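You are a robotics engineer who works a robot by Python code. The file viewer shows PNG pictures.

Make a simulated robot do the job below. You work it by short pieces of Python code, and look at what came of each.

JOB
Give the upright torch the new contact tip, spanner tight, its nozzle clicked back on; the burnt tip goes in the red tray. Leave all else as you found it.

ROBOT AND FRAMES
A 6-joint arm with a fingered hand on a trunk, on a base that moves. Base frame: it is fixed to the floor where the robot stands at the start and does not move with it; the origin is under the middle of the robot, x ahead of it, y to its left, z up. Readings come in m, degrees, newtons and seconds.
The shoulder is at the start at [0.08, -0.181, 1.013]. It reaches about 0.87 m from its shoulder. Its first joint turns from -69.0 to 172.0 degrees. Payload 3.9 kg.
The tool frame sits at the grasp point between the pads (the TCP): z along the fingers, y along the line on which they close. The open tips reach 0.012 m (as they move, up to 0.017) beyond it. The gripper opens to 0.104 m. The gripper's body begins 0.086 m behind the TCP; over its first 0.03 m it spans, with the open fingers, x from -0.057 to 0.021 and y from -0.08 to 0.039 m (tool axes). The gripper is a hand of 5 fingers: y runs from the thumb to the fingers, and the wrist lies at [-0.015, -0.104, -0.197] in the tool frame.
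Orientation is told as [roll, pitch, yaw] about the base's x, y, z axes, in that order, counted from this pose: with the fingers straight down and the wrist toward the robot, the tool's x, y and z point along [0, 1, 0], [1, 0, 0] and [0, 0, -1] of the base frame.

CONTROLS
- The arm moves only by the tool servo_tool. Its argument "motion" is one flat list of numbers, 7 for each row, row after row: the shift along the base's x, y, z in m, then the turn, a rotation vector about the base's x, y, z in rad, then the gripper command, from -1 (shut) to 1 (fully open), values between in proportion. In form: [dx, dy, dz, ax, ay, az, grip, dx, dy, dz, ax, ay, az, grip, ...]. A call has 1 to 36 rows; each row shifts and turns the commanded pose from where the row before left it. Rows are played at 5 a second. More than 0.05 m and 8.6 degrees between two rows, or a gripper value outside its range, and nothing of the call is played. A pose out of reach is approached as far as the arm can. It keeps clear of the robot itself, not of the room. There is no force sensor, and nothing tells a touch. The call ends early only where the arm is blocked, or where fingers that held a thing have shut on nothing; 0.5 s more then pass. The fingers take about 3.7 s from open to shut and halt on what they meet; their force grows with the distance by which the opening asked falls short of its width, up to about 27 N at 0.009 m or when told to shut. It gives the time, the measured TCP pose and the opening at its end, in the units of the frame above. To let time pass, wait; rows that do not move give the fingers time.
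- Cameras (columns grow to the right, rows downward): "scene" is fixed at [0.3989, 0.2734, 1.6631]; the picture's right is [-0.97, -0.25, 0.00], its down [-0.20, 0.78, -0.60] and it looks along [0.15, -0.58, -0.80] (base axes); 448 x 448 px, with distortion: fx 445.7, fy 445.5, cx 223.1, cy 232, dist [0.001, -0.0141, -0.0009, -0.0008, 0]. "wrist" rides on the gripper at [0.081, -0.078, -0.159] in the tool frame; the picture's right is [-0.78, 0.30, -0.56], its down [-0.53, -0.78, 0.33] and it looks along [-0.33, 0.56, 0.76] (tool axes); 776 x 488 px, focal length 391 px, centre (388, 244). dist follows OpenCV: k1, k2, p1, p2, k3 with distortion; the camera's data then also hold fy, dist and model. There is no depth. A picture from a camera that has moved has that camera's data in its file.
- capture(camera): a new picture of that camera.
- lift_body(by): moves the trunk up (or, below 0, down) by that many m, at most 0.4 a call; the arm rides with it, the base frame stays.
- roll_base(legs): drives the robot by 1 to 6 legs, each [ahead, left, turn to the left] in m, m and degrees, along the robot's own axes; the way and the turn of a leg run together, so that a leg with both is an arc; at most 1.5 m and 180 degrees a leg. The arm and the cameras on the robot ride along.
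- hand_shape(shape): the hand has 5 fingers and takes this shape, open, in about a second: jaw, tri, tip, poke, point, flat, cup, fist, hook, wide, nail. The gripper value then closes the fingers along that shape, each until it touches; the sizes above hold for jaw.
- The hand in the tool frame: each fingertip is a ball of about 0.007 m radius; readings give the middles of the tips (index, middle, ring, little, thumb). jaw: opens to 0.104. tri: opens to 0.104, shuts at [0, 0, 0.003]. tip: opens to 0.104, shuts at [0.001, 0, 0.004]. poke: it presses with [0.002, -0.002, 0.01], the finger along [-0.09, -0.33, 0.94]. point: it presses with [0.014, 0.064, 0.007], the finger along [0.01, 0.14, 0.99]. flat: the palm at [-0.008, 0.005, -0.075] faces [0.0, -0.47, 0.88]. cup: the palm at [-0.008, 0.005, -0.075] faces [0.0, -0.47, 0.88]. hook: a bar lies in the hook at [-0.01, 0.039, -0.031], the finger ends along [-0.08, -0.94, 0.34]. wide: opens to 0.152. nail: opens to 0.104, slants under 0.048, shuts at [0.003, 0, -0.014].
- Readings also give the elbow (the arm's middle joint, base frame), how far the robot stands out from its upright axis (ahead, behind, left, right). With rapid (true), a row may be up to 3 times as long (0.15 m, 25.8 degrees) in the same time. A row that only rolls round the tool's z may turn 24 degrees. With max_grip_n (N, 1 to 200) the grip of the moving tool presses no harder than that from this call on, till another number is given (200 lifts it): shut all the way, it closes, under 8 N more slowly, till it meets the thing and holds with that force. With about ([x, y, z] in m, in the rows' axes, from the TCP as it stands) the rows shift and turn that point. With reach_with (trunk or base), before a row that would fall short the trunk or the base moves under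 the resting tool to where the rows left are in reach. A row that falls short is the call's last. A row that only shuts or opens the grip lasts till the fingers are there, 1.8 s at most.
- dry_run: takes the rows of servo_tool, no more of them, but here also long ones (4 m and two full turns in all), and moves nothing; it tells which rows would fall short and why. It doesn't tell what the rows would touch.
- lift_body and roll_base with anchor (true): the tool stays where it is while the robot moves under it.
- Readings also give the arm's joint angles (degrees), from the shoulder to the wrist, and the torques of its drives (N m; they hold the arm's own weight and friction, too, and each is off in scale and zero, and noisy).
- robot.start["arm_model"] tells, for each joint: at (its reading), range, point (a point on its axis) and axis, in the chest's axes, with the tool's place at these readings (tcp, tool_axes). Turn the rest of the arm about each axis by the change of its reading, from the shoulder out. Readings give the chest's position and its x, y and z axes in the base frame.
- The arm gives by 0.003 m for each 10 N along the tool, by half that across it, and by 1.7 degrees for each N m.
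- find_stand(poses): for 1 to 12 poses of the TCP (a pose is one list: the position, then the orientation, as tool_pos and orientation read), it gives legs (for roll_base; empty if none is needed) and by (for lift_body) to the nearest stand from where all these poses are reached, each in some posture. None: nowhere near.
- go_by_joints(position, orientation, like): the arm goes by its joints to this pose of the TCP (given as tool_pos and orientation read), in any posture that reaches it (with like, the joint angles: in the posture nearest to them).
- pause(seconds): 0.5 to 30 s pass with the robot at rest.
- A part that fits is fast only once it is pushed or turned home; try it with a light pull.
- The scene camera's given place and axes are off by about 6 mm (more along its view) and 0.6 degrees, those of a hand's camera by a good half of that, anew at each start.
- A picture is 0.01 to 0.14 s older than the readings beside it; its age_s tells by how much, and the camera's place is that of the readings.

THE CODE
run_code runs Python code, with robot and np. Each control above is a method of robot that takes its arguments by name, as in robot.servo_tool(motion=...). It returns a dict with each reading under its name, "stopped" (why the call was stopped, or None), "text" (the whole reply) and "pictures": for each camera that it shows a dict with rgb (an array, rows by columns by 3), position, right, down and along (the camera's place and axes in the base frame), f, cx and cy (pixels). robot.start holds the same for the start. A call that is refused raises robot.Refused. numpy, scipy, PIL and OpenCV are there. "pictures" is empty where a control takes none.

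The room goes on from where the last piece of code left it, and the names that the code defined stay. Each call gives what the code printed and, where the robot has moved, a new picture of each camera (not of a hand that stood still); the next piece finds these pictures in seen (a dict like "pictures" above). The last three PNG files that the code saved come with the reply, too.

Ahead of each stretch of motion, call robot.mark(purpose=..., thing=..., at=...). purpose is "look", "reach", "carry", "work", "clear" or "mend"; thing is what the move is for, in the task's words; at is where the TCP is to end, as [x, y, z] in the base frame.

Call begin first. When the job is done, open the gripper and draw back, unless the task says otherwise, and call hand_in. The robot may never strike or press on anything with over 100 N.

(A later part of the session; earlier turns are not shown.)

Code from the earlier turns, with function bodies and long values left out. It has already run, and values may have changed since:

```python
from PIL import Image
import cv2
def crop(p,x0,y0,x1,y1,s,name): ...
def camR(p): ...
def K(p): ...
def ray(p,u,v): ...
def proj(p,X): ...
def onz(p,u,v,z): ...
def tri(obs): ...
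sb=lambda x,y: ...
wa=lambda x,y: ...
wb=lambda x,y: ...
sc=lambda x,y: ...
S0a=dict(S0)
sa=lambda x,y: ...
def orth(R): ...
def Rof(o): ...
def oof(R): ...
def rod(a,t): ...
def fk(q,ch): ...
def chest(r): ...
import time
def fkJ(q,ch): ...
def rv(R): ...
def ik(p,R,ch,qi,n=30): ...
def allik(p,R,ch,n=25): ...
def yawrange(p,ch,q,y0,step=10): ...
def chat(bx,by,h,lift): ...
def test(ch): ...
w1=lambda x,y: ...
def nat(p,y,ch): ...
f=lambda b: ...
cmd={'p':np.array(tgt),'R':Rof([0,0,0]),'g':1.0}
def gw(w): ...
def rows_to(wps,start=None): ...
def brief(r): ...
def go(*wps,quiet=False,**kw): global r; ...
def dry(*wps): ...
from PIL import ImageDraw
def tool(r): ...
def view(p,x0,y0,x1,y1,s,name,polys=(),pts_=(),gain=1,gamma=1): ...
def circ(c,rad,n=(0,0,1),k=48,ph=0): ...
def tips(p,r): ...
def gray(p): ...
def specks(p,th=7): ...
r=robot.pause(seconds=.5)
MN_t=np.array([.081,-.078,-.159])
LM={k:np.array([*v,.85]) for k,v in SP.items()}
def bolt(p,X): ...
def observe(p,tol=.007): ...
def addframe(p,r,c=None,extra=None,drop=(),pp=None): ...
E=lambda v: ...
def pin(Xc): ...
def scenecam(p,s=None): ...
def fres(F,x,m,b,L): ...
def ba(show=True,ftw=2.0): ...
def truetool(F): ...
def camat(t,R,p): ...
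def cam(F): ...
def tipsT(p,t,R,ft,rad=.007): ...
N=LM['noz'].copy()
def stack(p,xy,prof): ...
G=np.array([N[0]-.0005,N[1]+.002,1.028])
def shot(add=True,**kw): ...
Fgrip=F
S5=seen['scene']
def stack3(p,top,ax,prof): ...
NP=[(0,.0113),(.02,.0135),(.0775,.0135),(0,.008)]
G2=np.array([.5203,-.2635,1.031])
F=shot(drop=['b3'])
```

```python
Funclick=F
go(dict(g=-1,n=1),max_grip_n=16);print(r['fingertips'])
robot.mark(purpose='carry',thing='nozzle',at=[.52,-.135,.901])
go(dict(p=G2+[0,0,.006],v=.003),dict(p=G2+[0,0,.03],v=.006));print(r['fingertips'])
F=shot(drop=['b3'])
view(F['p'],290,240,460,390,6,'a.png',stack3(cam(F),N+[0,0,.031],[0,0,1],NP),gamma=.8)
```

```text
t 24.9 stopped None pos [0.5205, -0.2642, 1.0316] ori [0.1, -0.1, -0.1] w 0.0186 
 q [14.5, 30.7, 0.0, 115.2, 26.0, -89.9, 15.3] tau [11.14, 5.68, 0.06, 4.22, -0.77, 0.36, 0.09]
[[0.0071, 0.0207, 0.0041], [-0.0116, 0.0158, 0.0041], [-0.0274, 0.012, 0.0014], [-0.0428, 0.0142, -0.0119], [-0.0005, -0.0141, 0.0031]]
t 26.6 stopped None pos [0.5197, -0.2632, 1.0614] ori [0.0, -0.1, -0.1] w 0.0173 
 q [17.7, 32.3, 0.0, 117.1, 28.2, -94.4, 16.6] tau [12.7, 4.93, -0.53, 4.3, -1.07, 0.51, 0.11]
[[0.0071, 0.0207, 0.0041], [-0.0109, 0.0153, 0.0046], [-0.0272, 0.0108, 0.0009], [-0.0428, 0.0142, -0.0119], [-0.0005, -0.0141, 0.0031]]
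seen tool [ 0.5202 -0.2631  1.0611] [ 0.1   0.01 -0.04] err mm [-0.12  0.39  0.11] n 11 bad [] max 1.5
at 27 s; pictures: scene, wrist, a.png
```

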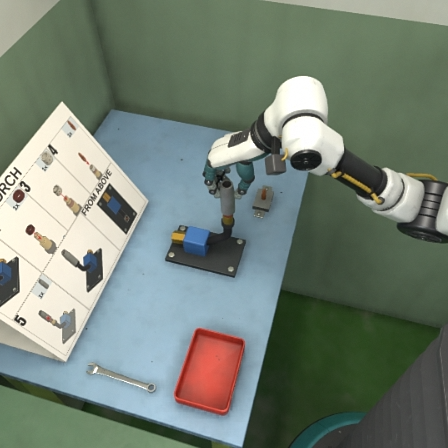

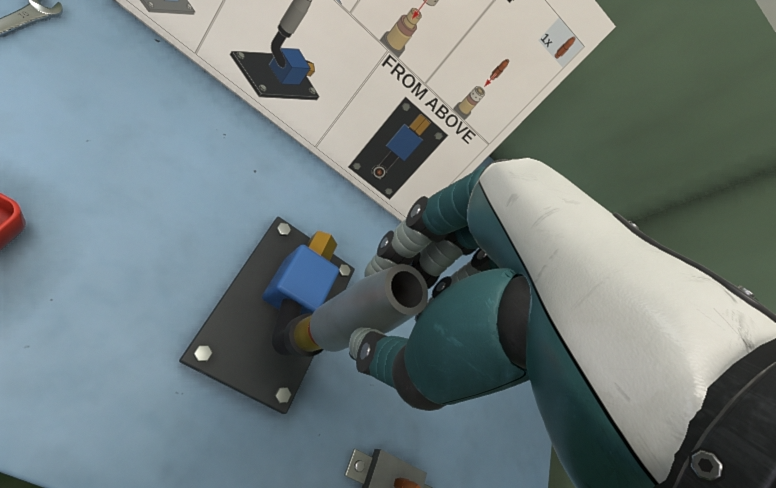

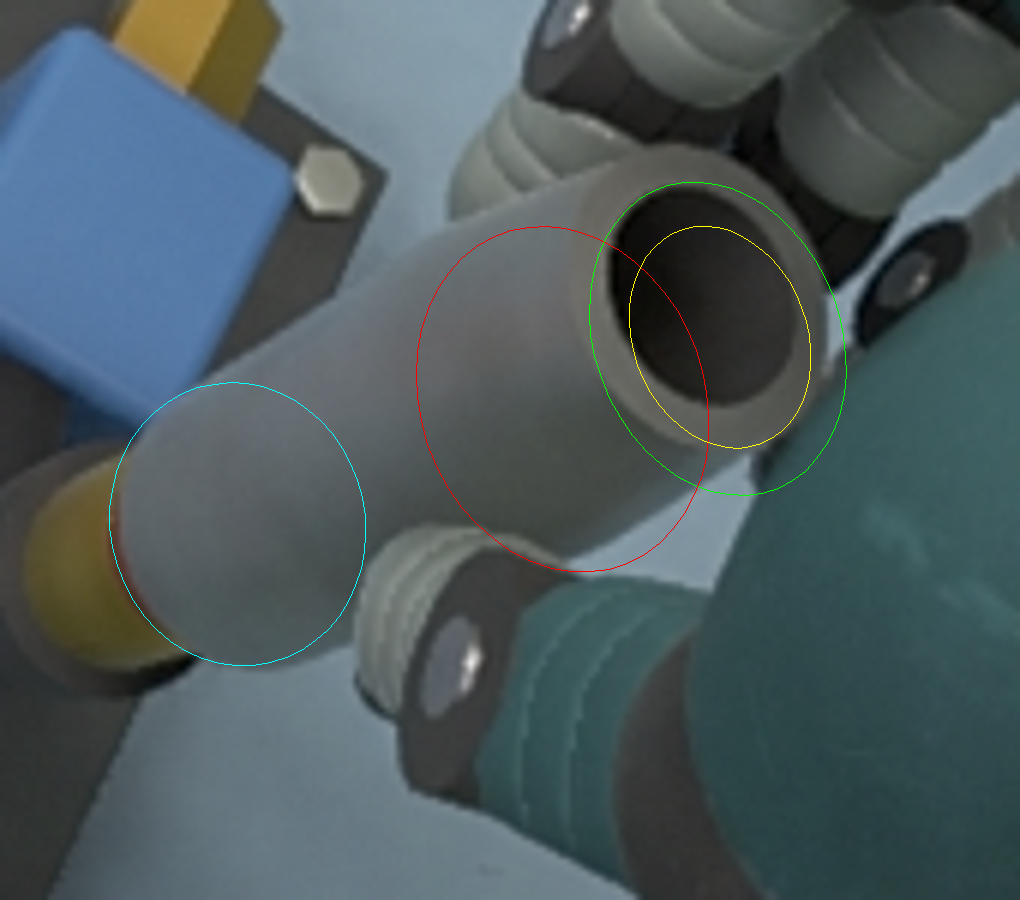

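```python
go(dict(p=G2+[-.0005,-.0005,.05],v=.005),dict(p=G2+[-.0005,-.0005,.092],v=.012));print(r['fingertips'])
F=shot();Fup=F
view(F['p'],250,240,460,400,5,'a.png',stack3(cam(F),N+[0,0,.093],[0,0,1],NP),gamma=.8)
S6=robot.capture(camera='scene')['pictures']['scene']
view(S6,195,135,265,245,9,'b.png',stack3(scenecam(S5),N+[0,0,.093],[0,0,1],NP),gamma=.8)
```

```text
t 28.9 stopped None pos [0.5199, -0.2648, 1.1234] ori [0.1, -0.1, -0.1] w 0.0172 
 q [25.5, 34.8, 0.0, 119.5, 32.9, -103.4, 18.9] tau [12.76, 5.86, -0.07, 3.72, -0.94, 0.52, 0.12]
[[0.0063, 0.02, 0.0041], [-0.0109, 0.0153, 0.0046], [-0.0272, 0.0108, 0.0009], [-0.0428, 0.0142, -0.0119], [-0.0005, -0.0141, 0.0031]]
seen tool [ 0.5193 -0.2638  1.1231] [0.11 0.   0.02] err mm [-0.49  0.25  0.09] n 14 bad ['s17'] max 2.0
at 29 s; pictures: scene, wrist, a.png, b.png
```

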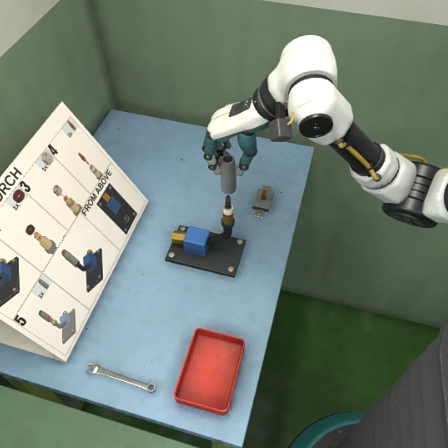

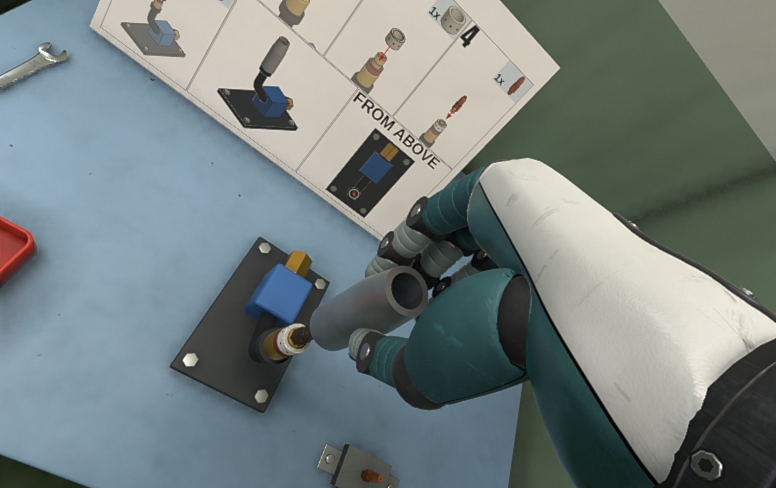

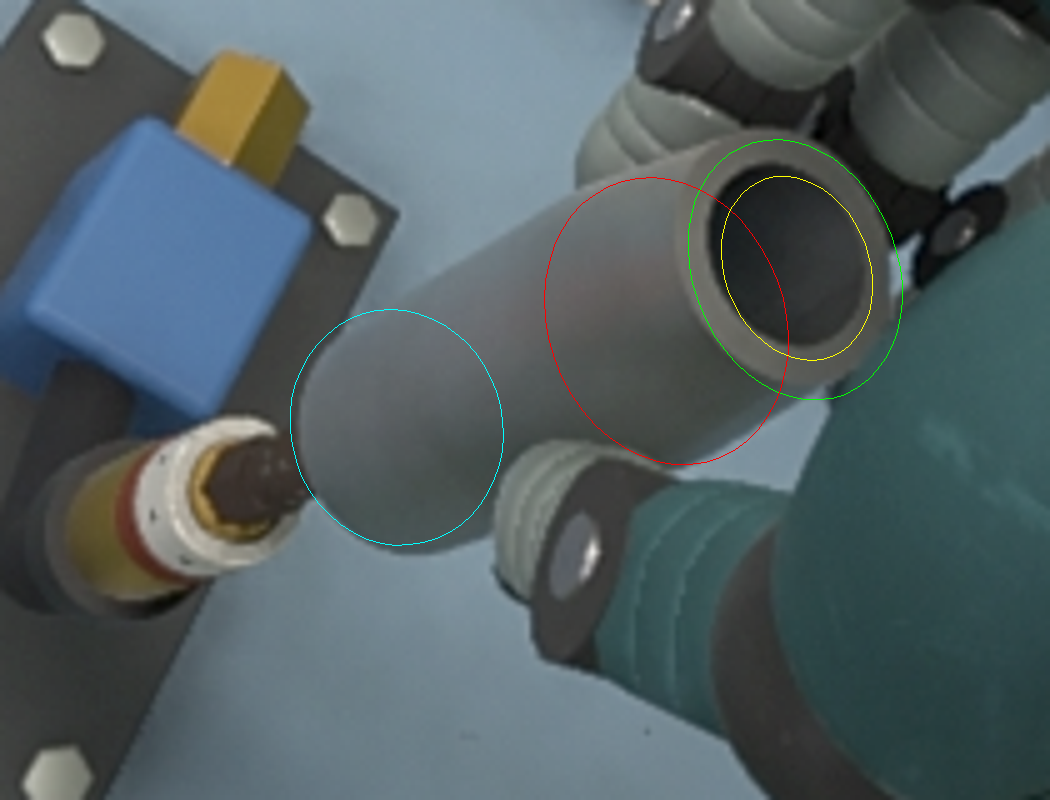

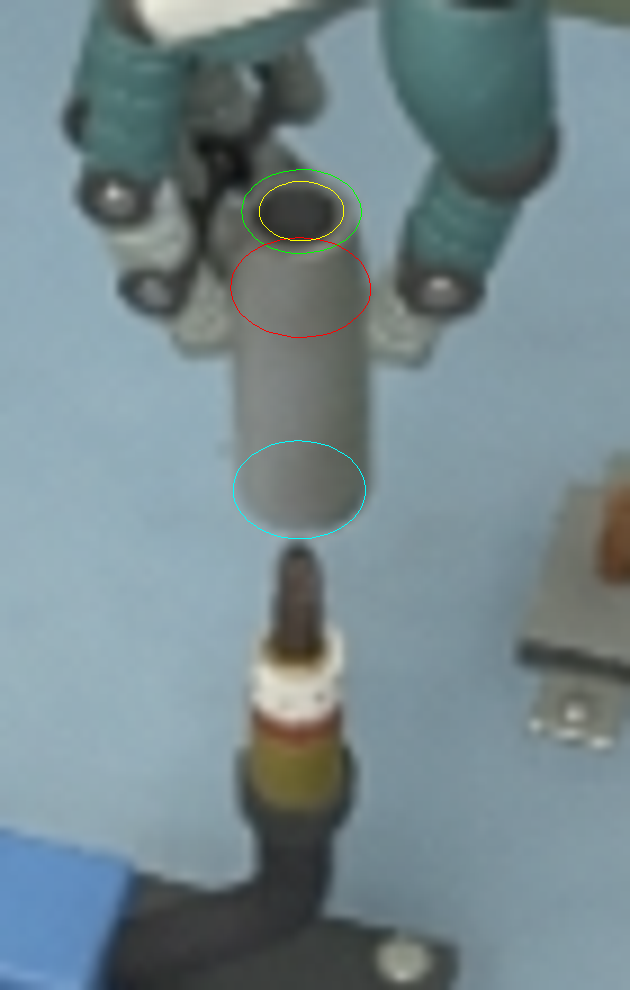

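```python
NZ=np.array([.525,-.128,.9005]);Rn=E(np.radians([0,0,12]))@Rof([1.4,-1.1,0])
wps=[dict(p=[.522,-.215,1.123],o=[.4,-.3,3],v=.02),dict(p=[.525,-.15,1.08],o=[1,-.6,8],v=.028),dict(p=[.525,-.128,1.0],R=Rn,v=.028),dict(p=NZ+[0,0,.012],v=.022),dict(p=NZ,v=.004)]
dry(*wps)
go(*wps);print(r['fingertips'])
F=shot()
t,R=truetool(F);tu,Ru=truetool(Fup);nt=Ru.T@(N+[0,0,.093]-tu);top=t+R@nt;print(nt,top)
view(F['p'],250,240,460,400,5,'a.png',stack3(cam(F),[top[0]+.001,top[1]+.001,LM['s2'][2]+.0775],[0,0,1],NP),gamma=.8)
```

```text
16 every row is in reach
fingertips at the last pose, as now bent (base frame): [[0.543, -0.117, 0.897], [0.542, -0.136, 0.896], [0.542, -0.152, 0.899], [0.548, -0.167, 0.912], [0.511, -0.131, 0.897]]
t 32.5 stopped None pos [0.5243, -0.1287, 0.9016] ori [1.4, -0.9, 12.0] w 0.017 
 q [9.9, 1.9, 0.0, 103.3, 8.3, -75.5, -7.2] tau [12.43, 1.4, -0.63, 4.99, -0.69, 0.53, 0.05]
[[0.0063, 0.02, 0.0041], [-0.0109, 0.0153, 0.0046], [-0.0272, 0.0108, 0.0009], [-0.0428, 0.0142, -0.0119], [0.0016, -0.0154, 0.0032]]
seen tool [ 0.525  -0.1269  0.8999] [ 1.42 -0.95 12.03] err mm [ 0.03  1.06 -0.57] n 6 bad [] max 3.0
[ 0.004   0.0011 -0.0274] [ 0.525  -0.1236  0.9274]
at 33 s; pictures: scene, wrist, a.png
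```

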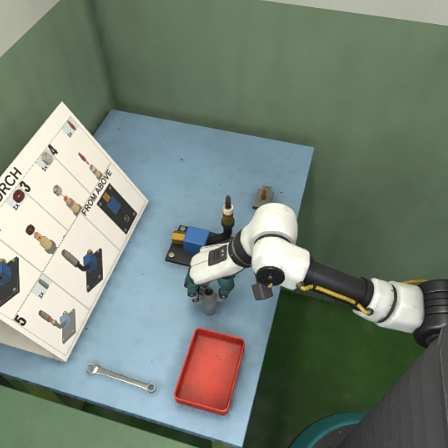

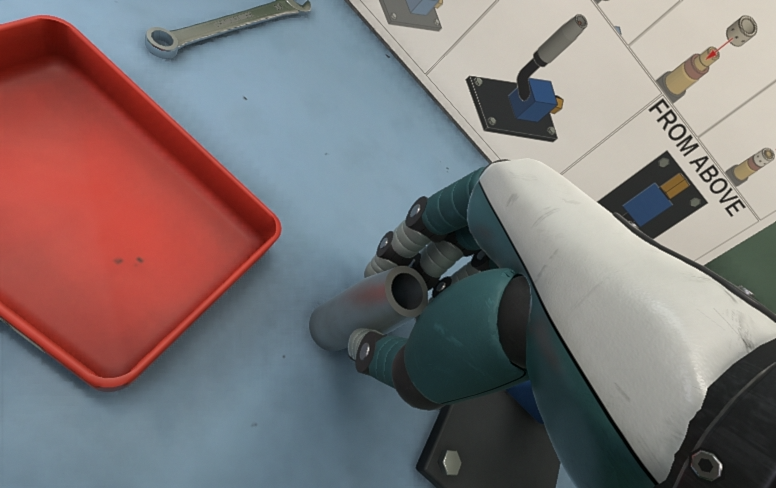

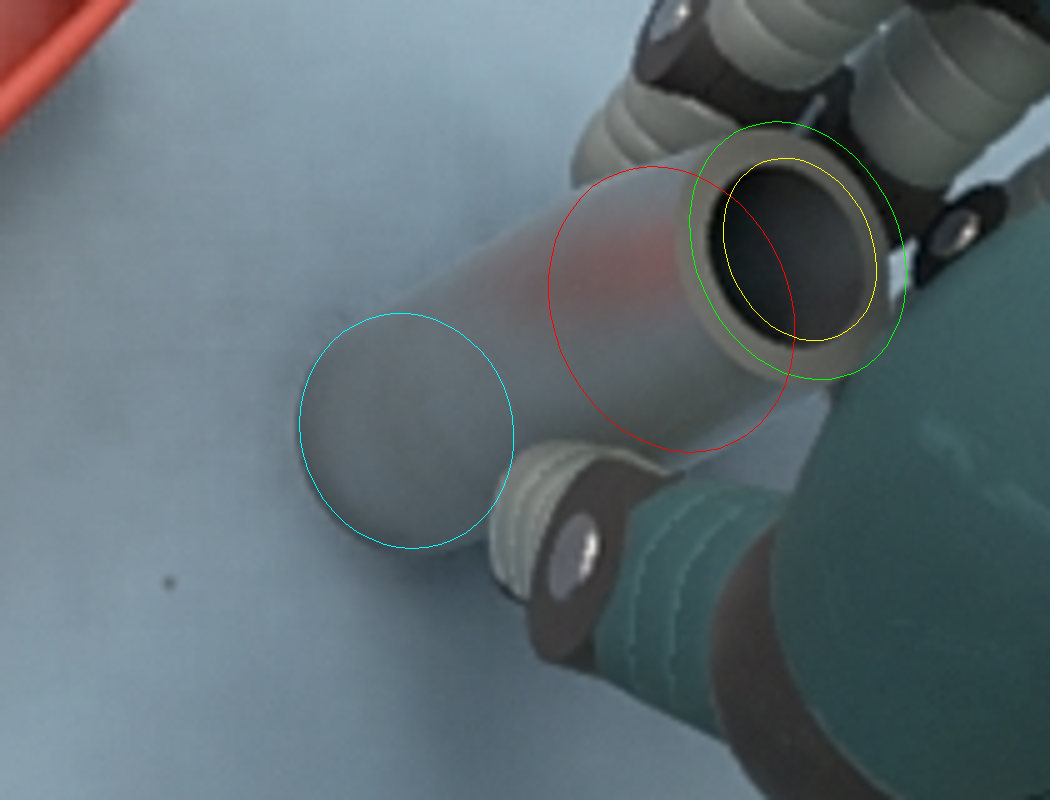

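```python
Fnz=F
go(dict(p=NZ-[0,0,.0015],n=1))
F=shot(add=False);view(F['p'],250,240,460,400,4,'a.png',gamma=.8)
robot.mark(purpose='clear',thing='nozzle',at=[.525,-.128,.975])
go(dict(g=gw(.046),n=1))
F=shot();Fnz2=F;view(F['p'],250,240,460,400,4,'b.png',gamma=.8)
go(dict(p=[.525,-.128,.975],v=.02))
F=shot();Fnz3=F
view(Fnz['p'],135,0,325,70,6,'c.png')
```

```text
t 32.9 stopped None pos [0.5248, -0.1288, 0.9013] ori [1.4, -1.1, 12.0] w 0.017 
 q [9.9, 1.9, 0.0, 103.2, 8.3, -75.4, -7.2] tau [11.5, 0.66, -0.41, 4.63, -0.6, 0.47, 0.06]
seen tool [ 0.5256 -0.1271  0.8997] [ 1.38 -1.01 12.01] err mm [0.57 0.91 0.72] n 6 bad [] max 2.9
t 34.6 stopped None pos [0.5247, -0.1264, 0.8988] ori [1.4, -1.1, 11.9] w 0.0456 
 q [9.8, 1.9, 0.0, 103.0, 8.2, -75.1, -7.3] tau [11.64, 0.52, -0.23, 5.48, -0.71, 0.44, 0.03]
seen tool [ 0.5253 -0.1267  0.8979] [ 1.42 -1.01 12.01] err mm [ 0.27  1.27 -1.06] n 6 bad [] max 2.1
t 35.9 stopped None pos [0.5239, -0.1277, 0.9744] ori [1.4, -1.1, 11.9] w 0.0456 
 q [14.7, 2.1, 0.0, 112.0, 8.3, -88.8, -5.3] tau [11.33, 0.23, -0.28, 5.08, -0.76, 0.44, 0.03]
seen tool [ 0.5245 -0.1269  0.9749] [ 1.45 -1.08 12.02] err mm [-0.48  1.14 -0.1 ] n 6 bad [] max 2.2
at 36 s; pictures: scene, wrist, a.png, b.png, c.png
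```

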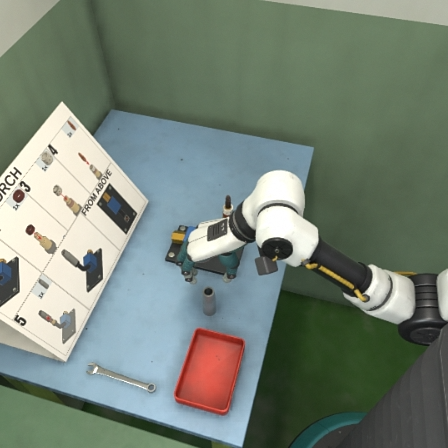

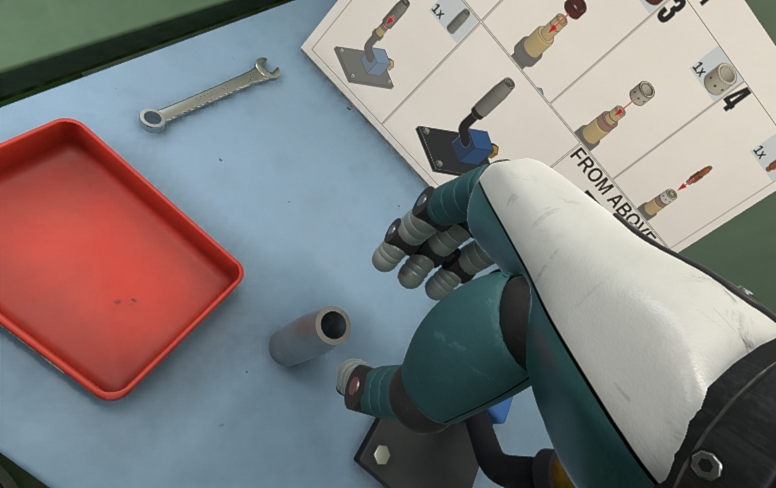

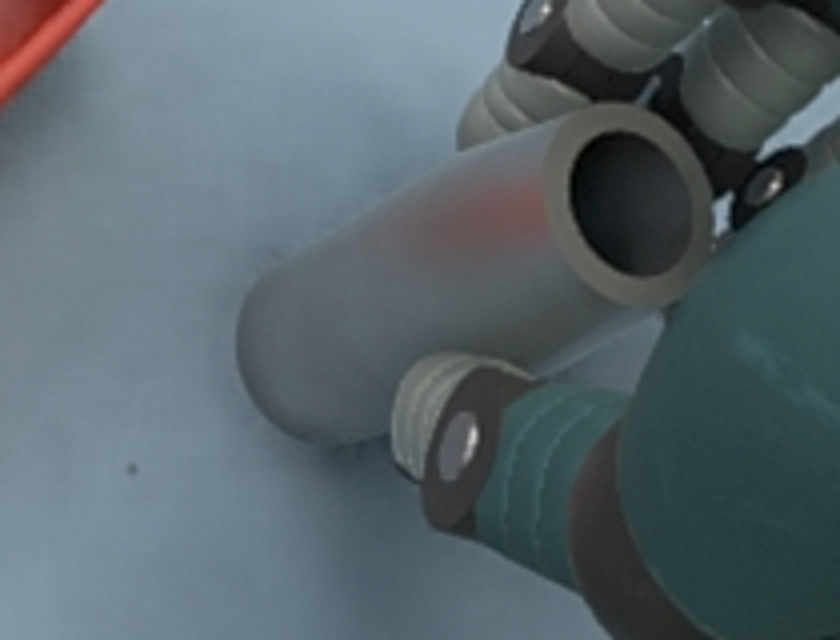

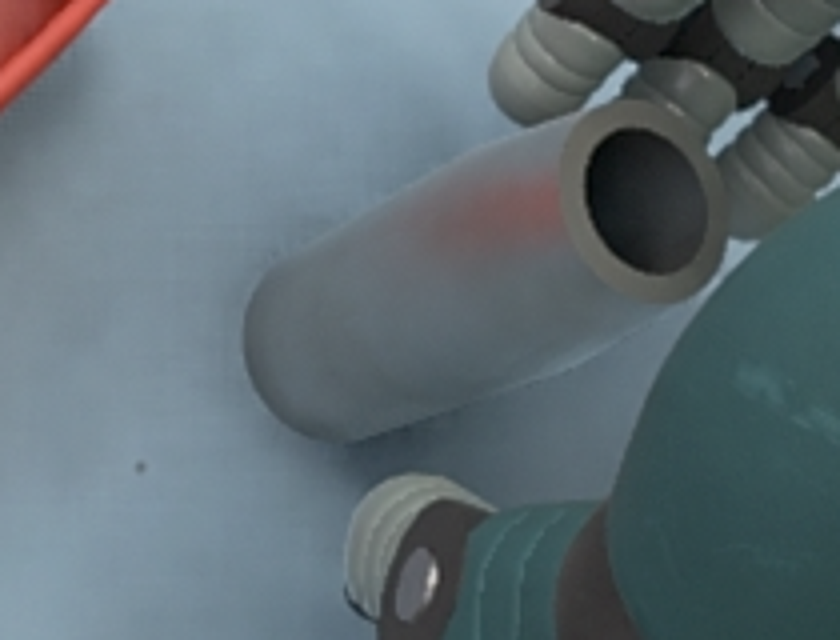

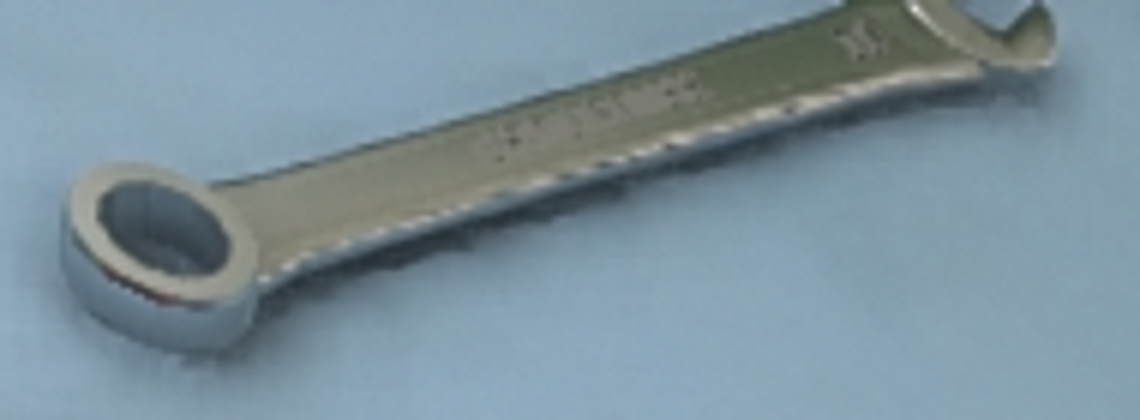

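```python
t=time.time();ba();print(time.time()-t)
def ortho(c,x0,x1,y0,y1,z,s,name=None,grid=.01,gamma=1):
    xs=np.arange(x0,x1,1/s);ys=np.arange(y1,y0,-1/s);X,Y=np.meshgrid(xs,ys)
    Xc=(np.stack([X,Y,np.full_like(X,z)],-1)-c['position'])@camR(c)
    uv=(Xc[...,:2]/Xc[...,2:]*c['f']+[c['cx'],c['cy']]).astype(np.float32)
    a=cv2.remap(c['rgb'],uv[...,0],uv[...,1],cv2.INTER_CUBIC);a=((a/255.)**gamma*255).astype(np.uint8)
    im=Image.fromarray(a);d=ImageDraw.Draw(im)
    if grid:
        for x in np.arange(np.ceil(x0/grid)*grid,x1,grid): d.line([(x-x0)*s,0,(x-x0)*s,8],fill='yellow');d.text(((x-x0)*s+2,8),'%.3f'%x,fill='yellow')
        for y in np.arange(np.ceil(y0/grid)*grid,y1,grid): d.line([0,(y1-y)*s,8,(y1-y)*s],fill='yellow');d.text((10,(y1-y)*s-5),'%.3f'%y,fill='yellow')
    if name: im.save(name)
    return im
ZT=LM['s2'][2]
ortho(cam(Fnz3),.57,.73,.03,.09,ZT+.007,7000,'a.png')
ortho(cam(Fnz2),.57,.73,.03,.09,ZT+.007,7000,'b.png')
ortho(scenecam(S0a),.57,.73,.03,.09,ZT+.007,7000,'c.png')
```

```text
cost 60.59027306588789 505 
mount [-0.0046  0.0014  0.004   0.0046  0.002  -0.0038] +- [0.001  0.0012 0.0017 0.0013 0.0012 0.0017] 
scene [-0.005   0.0061  0.0147 -0.0069 -0.0047 -0.0057] 
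bias [ 0.0001 -0.0015  0.0002 -0.0004 -0.0006  0.0001  0.     -0.0003 -0.0003 -0.0003  0.0005  0.001 ]
s2 [ 0.7124 -0.5326  0.8506] [0.0014 0.0011 0.0019]
b1 [ 0.5049 -0.2223  0.8653] [0.0013 0.0009 0.0019]
b2 [ 0.5021 -0.298   0.8652] [0.0012 0.0009 0.0019]
b3 [ 0.6379 -0.3031  0.8652] [0.0013 0.001  0.0019]
b4 [ 0.6406 -0.2271  0.8653] [0.0014 0.001  0.0019]
noz [ 0.5212 -0.2611  1.0567] [0.0012 0.001  0.0018]
[ 0.5199 -0.2632  1.0312] [0.1  0.01 0.  ] cmd err [-0.3708  0.3066  0.2317] max 2.4 11
[ 0.5201 -0.2635  1.0614] [ 0.04 -0.02 -0.05] cmd err [-0.1692 -0.0467  0.3964] max 1.0 11
[ 0.5193 -0.2641  1.1233] [ 0.05 -0.01  0.01] cmd err [-0.4938 -0.1432  0.2551] max 1.3 14
[ 0.5248 -0.1282  0.9005] [ 1.39 -0.98 12.03] cmd err [-0.2278 -0.2109 -0.0482] max 1.2 6
[ 0.525  -0.128   0.8985] [ 1.39 -1.03 12.01] cmd err [ 0.0029  0.0126 -0.4948] max 1.9 6
[ 0.5243 -0.128   0.9753] [ 1.38 -1.07 12.01] cmd err [-0.7059  0.0414  0.2948] max 1.7 6
1.1392955780029297
at 36 s; pictures: a.png, b.png, c.png
```

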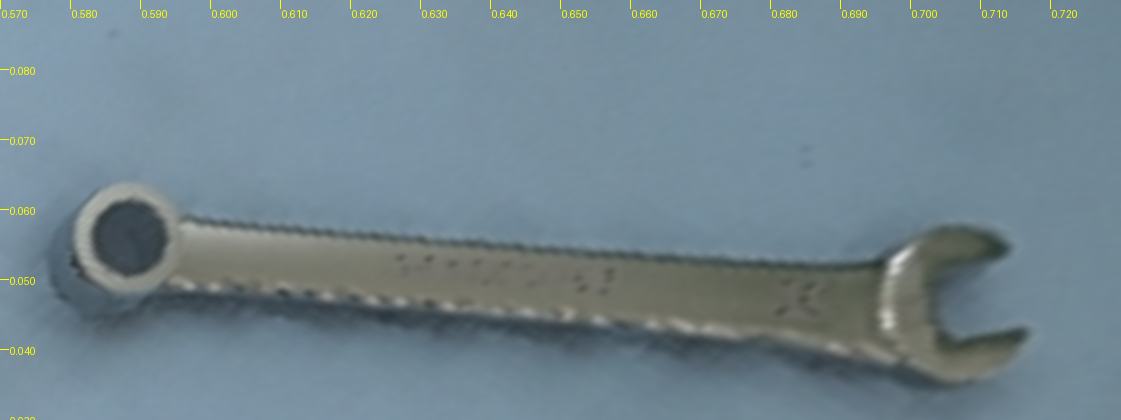

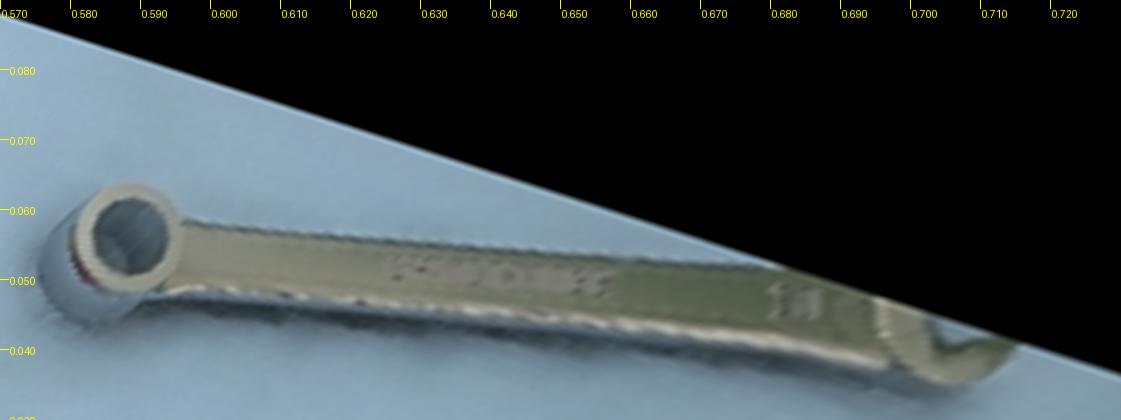

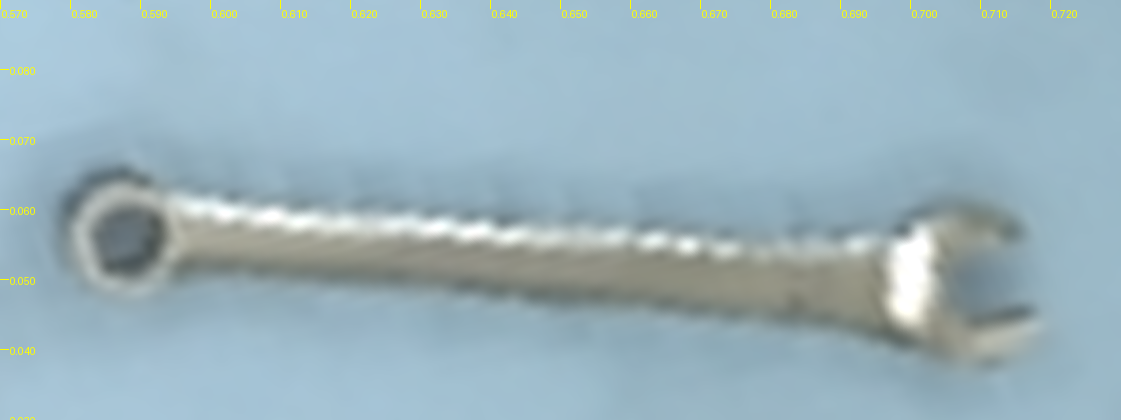

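```python
N=LM['noz'].copy()
def segd(a,b,c,d):
    A=a+(b-a)*np.linspace(0,1,15)[:,None];B=c+(d-c)*np.linspace(0,1,10)[:,None];return np.linalg.norm(A[:,None]-B[None],axis=2).min()
def clear(q,ch):
    p,R,PP=fk(q,ch);wr=p+R@np.array([-.015,-.104,-.197])
    J=fkJ(q,ch)[2];a5=J[3:,3]/.3;fe=PP[3]+a5*.206
    segs=[(PP[2],PP[3],.06),(PP[3],fe,.045),(fe,wr,.045),(wr,p+R@np.array([-.018,-.02,-.09]),.045),(p+R@MN_t,p+R@MN_t,.03)]
    a=np.array([N[0],N[1],.9]);b=np.array([N[0],N[1],1.056])
    return [int(1000*(segd(s,e,a,b)-rad)) for s,e,rad in segs]
def sim(wps,ch=None,q=None,start=None,every=3):
    ch=ch or chest(r);q=np.array(r['joint angles']) if q is None else q;st=start or cmd
    rows,end=rows_to(wps,st);p=st['p'].copy();R=st['R'].copy()
    for i,row in enumerate(rows):
        p=p+row[:3];R=E(row[3:6])@R;q,e,m,sv=ik(p,R,ch,q)
        if i%every==0 or i==len(rows)-1 or e>3e-4: print(p,oof(R).round(0),q.round(0),'e',round(e,4),'m',int(m),'sv',round(sv,3),clear(q,ch))
    return q,end
print(r['chest position'],r['trunk travel left (down, up)'])
q,end=sim([dict(p=[.60,0.02,1.06],o=[0,0,70])])
end['p']=end['p']-[0,0,.14]
chl=chat(.019,.064,3.4,.16)
q,end=sim([dict(p=[.649,0.052,.89],o=[0,0,86]),dict(p=[.649,0.052,.855])],chl,q,end,1)
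```

```text
[-0.0099, 0.0568, 1.3317] [-0.435, 0.022]
[ 0.5344 -0.1095  0.9856] [ 1. -1. 19.] [ 18.   2.   0. 110.  12. -91. -11.] e 0.0 m 24 sv 0.113 [235, 181, 133, 81, 204]
[ 0.5625 -0.054   1.0175] [ 1. -1. 41.] [ 29.  -2.   0. 101.  20. -99. -28.] e 0.0 m 16 sv 0.124 [210, 196, 157, 138, 226]
[0.5906 0.0015 1.0494] [ 0. -0. 63.] [  42.   -6.    0.   87.   27. -105.  -44.] e 0.0 m 10 sv 0.134 [206, 216, 207, 202, 248]
[0.6  0.02 1.06] [ 0.  0. 70.] [  46.   -7.    0.   80.   28. -106.  -49.] e 0.0 m 9 sv 0.121 [211, 225, 229, 226, 257]
[0.6163 0.0307 0.91  ] [ 0.  0. 75.] [  52.   -8.    0.   83.   30. -109.  -52.] e 0.0001 m 5 sv 0.125 [184, 184, 166, 166, 207]
[0.6327 0.0413 0.9   ] [ 0.  0. 81.] [  56.   -9.    0.   73.   31. -107.  -58.] e 0.0 m 8 sv 0.107 [181, 187, 184, 184, 209]
[0.649 0.052 0.89 ] [ 0.  0. 86.] [  61.   -9.    0.   62.   32. -103.  -65.] e 0.0 m 11 sv 0.085 [179, 191, 205, 205, 214]
[0.649  0.052  0.8725] [ 0.  0. 86.] [  60.   -9.    0.   60.   32. -101.  -66.] e 0.0 m 13 sv 0.082 [179, 191, 203, 203, 214]
[0.649 0.052 0.855] [ 0.  0. 86.] [ 59.  -8.   0.  58.  31. -99. -68.] e 0.0 m 14 sv 0.079 [179, 191, 203, 203, 214]
at 36 s; pictures: none, as the robot has not moved
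```

```python
robot.mark(purpose='reach',thing='spanner',at=[.649,.052,.855])
r=robot.hand_shape(shape='nail');cmd['g']=1.0;print(r['fingertips'],r['width'])
go(dict(p=[.60,0.02,1.06],o=[0,0,70],g=gw(.024),gnow=True,w=6));print(r['fingertips'])
F=shot();Fa=F
r=robot.lift_body(by=-.13);print(r['text']);cmd['p']=cmd['p']-[0,0,.13]
Image.fromarray(Fa['p']['rgb']).save('a.png')
```

```text
[[-0.0002, 0.058, 0.0025], [-0.0107, -0.0039, -0.0446], [-0.0261, -0.007, -0.0521], [-0.0371, -0.009, -0.0577], [0.0008, -0.0585, 0.0019]] 0.0907
t 39.6 stopped None pos [0.6001, 0.0221, 1.0616] ori [0.2, 0.1, 70.1] w 0.0237 
 q [46.5, -8.1, 0.0, 80.8, 27.7, -106.6, -48.8] tau [18.31, -0.77, 0.1, 5.05, 0.0, 0.21, 0.06]
[[0.0033, 0.0205, -0.0133], [-0.0092, -0.0046, -0.0471], [-0.025, -0.0071, -0.0544], [-0.037, -0.0076, -0.0605], [0.0025, -0.0206, -0.0153]]
seen tool [0.6006 0.0224 1.0609] [ 0.18 -0.02 70.13] err mm [0.6  2.35 0.87] n 2 bad [] max 3.9
time: 41.8
tool_pos: [0.5998, 0.0211, 0.9318]
orientation: [0.1, 0.0, 70.0]
width: 0.0237
shape: nail
fingertips: [[0.0033, 0.0205, -0.0133], [-0.0092, -0.0046, -0.0471], [-0.025, -0.0071, -0.0544], [-0.037, -0.0076, -0.0605], [0.0025, -0.0206, -0.0153]]
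joint angles: [47.5, -8.4, 0.0, 86.4, 27.6, -109.3, -47.5]
joint torques: [17.32, -1.51, -0.46, 4.54, -0.15, 0.38, -0.01]
elbow: [0.3013, -0.0544, 0.984]
trunk travel left (down, up): [-0.305, 0.152]
robot x, y, heading: [0.0192, 0.0639, 3.7]
stands out: [0.645, 0.301, 0.284, 0.288]
chest position: [0.007, 0.0588, 1.202]
chest axes: [[0.9963, 0.0587, -0.0635], [-0.0587, 0.9983, 0.0015], [0.0634, 0.0022, 0.998]]
at 42 s; pictures: scene, wrist, a.png
```

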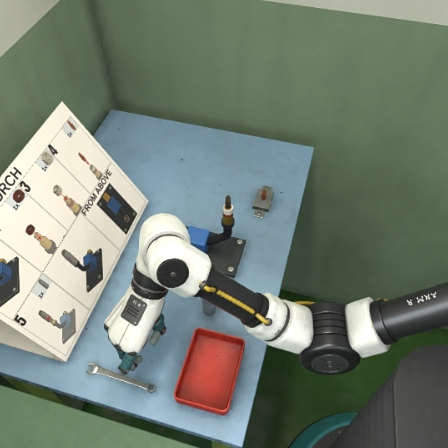

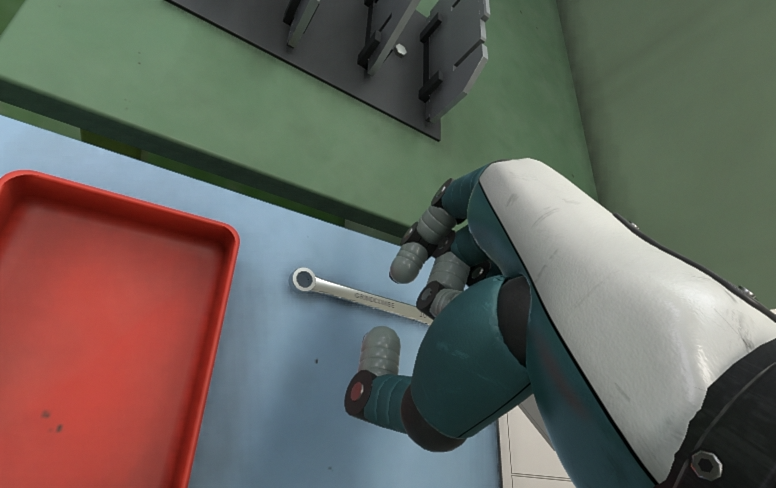

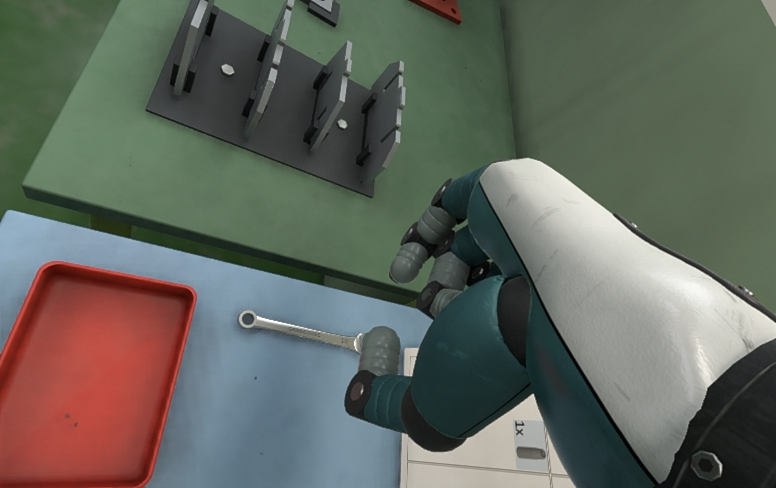

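```python
F=shot();Fb=F;S7=seen['scene']
view(F['p'],280,255,340,305,16,'a.png')
view(F['p'],330,200,470,430,4.5,'b.png',tipsT(cam(F),*truetool(F),r['fingertips']))
view(S7,100,305,180,400,10,'c.png',tipsT(scenecam(S7),*truetool(F),r['fingertips']))
sim([dict(p=[.649,0.052,.87],o=[0,0,86]),dict(p=[.649,0.052,.84])],every=1)
dry(dict(p=[.649,0.052,.87],o=[0,0,86]),dict(p=[.652,0.052,.838]))
```

```text
seen tool [0.6004 0.0211 0.9312] [ 0.08 -0.02 70.04] err mm [0.42 1.06 1.22] n 2 bad [] max 2.0
[0.6122 0.028  0.915 ] [ 0.  0. 74.] [  49.   -8.    0.   79.   29. -106.  -53.] e 0.0 m 8 sv 0.118 [186, 183, 162, 162, 207]
[0.6245 0.036  0.9   ] [ 0.  0. 78.] [  52.   -8.    0.   71.   30. -103.  -58.] e 0.0 m 11 sv 0.104 [183, 185, 173, 173, 207]
[0.6367 0.044  0.885 ] [ 0.  0. 82.] [  56.   -8.    0.   61.   31. -100.  -64.] e 0.0 m 15 sv 0.086 [180, 187, 187, 187, 210]
[0.649 0.052 0.87 ] [ 0.  0. 86.] [ 60.  -8.   0.  49.  32. -95. -70.] e 0.0001 m 15 sv 0.062 [178, 189, 203, 203, 214]
[0.649 0.052 0.855] [ 0.  0. 86.] [ 60.  -8.   0.  47.  32. -93. -72.] e 0.0 m 15 sv 0.058 [178, 189, 203, 203, 214]
[0.649 0.052 0.84 ] [ 0.  0. 86.] [ 60.  -8.   0.  44.  32. -91. -73.] e 0.0 m 15 sv 0.052 [178, 189, 203, 203, 214]
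6 every row is in reach
fingertips at the last pose, as now bent (base frame): [[0.651, 0.072, 0.851], [0.661, 0.047, 0.885], [0.677, 0.043, 0.893], [0.689, 0.041, 0.899], [0.649, 0.032, 0.853]]
at 42 s; pictures: scene, wrist, a.png, b.png, c.png
```

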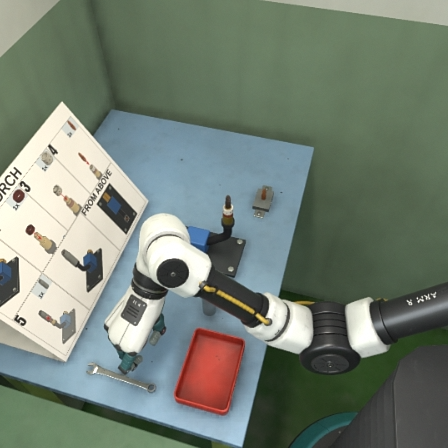

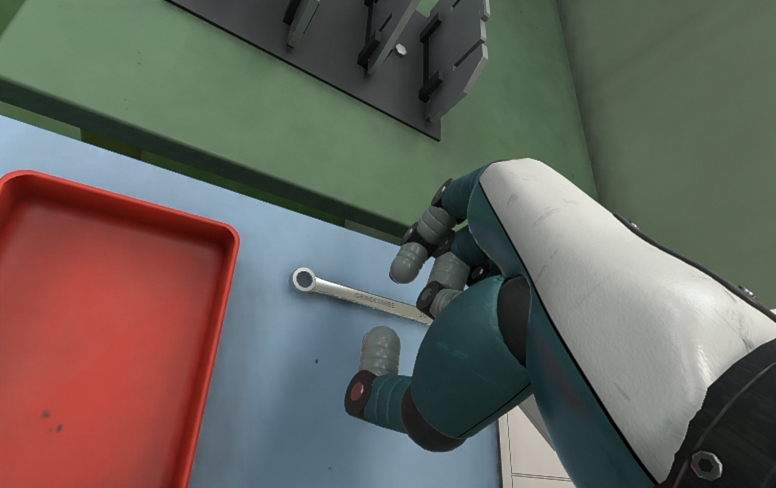

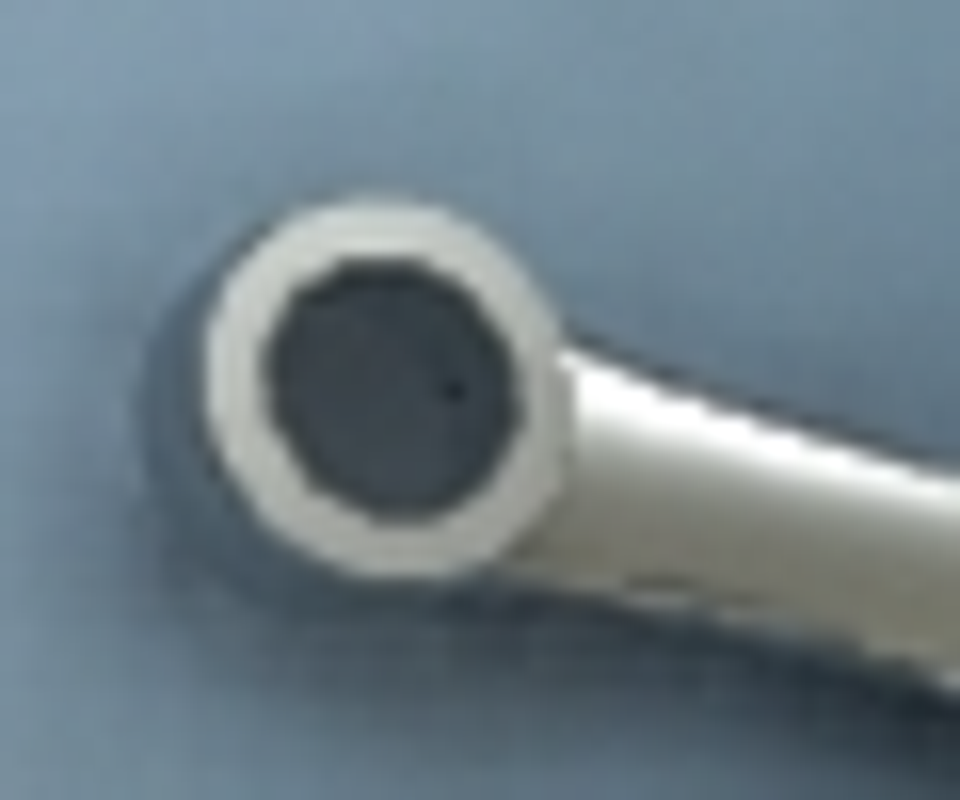

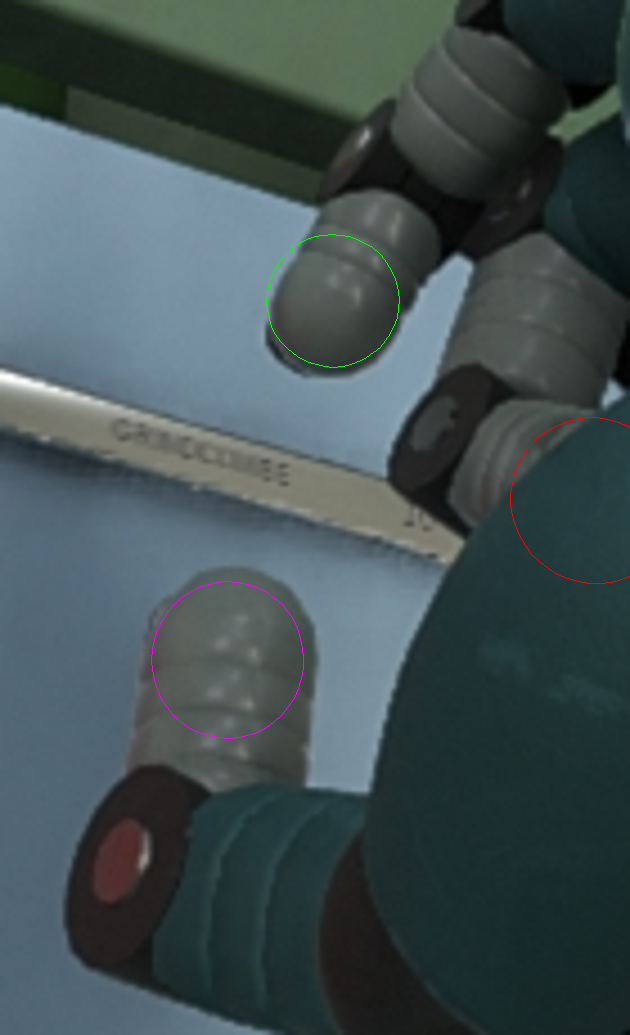

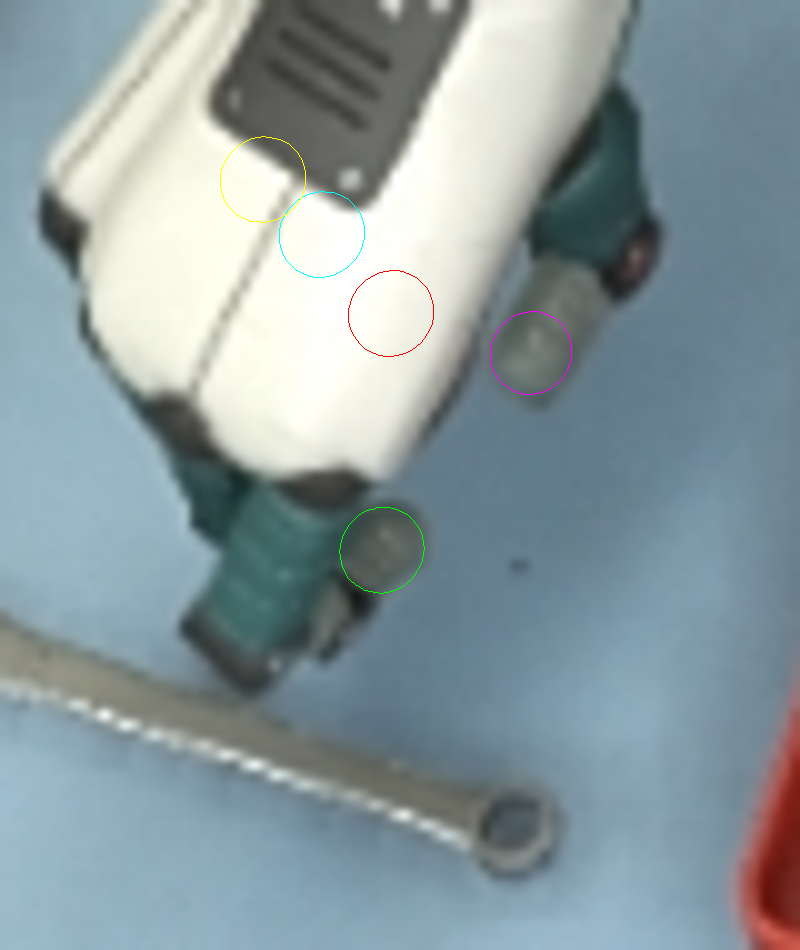

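```python
robot.mark(purpose='reach',thing='spanner',at=[.675,.05,.845])
sim([dict(p=[.675,0.05,.925],o=[0,0,86])],every=1)
dry(dict(p=[.675,0.05,.925],o=[0,0,86]))
go(dict(p=[.675,0.05,.925],o=[0,0,86],g=gw(.021),v=.02))
r=robot.lift_body(by=-.055);brief(r);cmd['p']=cmd['p']-[0,0,.055];print(r['fingertips'],r['chest position'])
F=shot();Fc=F
ortho(cam(F),.57,.73,.02,.08,ZT+.007,7000,'a.png')
ortho(cam(Fb),.57,.73,.02,.08,ZT+.007,7000,'b.png')
ortho(cam(Fa),.57,.73,.02,.08,ZT+.007,7000,'c.png')
```

```text
[0.6188 0.0275 0.9288] [ 0.  0. 74.] [  52.   -8.    0.   78.   30. -107.  -52.] e 0.0 m 8 sv 0.115 [182, 183, 169, 169, 208]
[0.6375 0.035  0.9275] [ 0.  0. 78.] [  56.   -7.    0.   68.   31. -104.  -57.] e 0.0 m 10 sv 0.097 [176, 183, 185, 185, 209]
[0.6563 0.0425 0.9263] [ 0.  0. 82.] [  63.   -7.    0.   55.   32. -101.  -63.] e 0.0001 m 14 sv 0.073 [171, 184, 204, 204, 213]
[0.675 0.05  0.925] [ 0.  0. 86.] [ 72.  -7.   0.  37.  33. -94. -70.] e 0.0 m 15 sv 0.037 [172, 187, 225, 225, 219]
4 every row is in reach
fingertips at the last pose, as now bent (base frame): [[0.674, 0.07, 0.938], [0.684, 0.045, 0.972], [0.7, 0.041, 0.98], [0.712, 0.039, 0.986], [0.672, 0.03, 0.94]]
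t 43.9 stopped None pos [0.6732, 0.0492, 0.923] ori [0.1, -0.1, 85.8] w 0.02 
 q [70.0, -7.4, 0.0, 40.8, 32.9, -95.9, -69.0] tau [21.23, -1.32, -0.61, 5.39, 0.0, 0.09, 0.08]
t 45.2 stopped None pos [0.6741, 0.0495, 0.8713] ori [-0.2, -0.3, 86.2] w 0.02 
 q [68.8, -7.8, 0.0, 50.1, 32.9, -100.4, -66.6] tau [20.92, -1.01, -0.22, 5.07, -0.05, 0.19, 0.06]
[[0.0031, 0.0183, -0.0129], [-0.0092, -0.0046, -0.0471], [-0.0244, -0.0076, -0.0562], [-0.0363, -0.0079, -0.0615], [0.0021, -0.0185, -0.0148]] [0.0211, 0.0596, 1.1451]
seen tool [0.6742 0.0514 0.8707] [-0.18 -0.21 86.21] err mm [-0.78  1.4   0.73] n 1 bad [] max 3.1
at 45 s; pictures: scene, wrist, a.png, b.png, c.png
```

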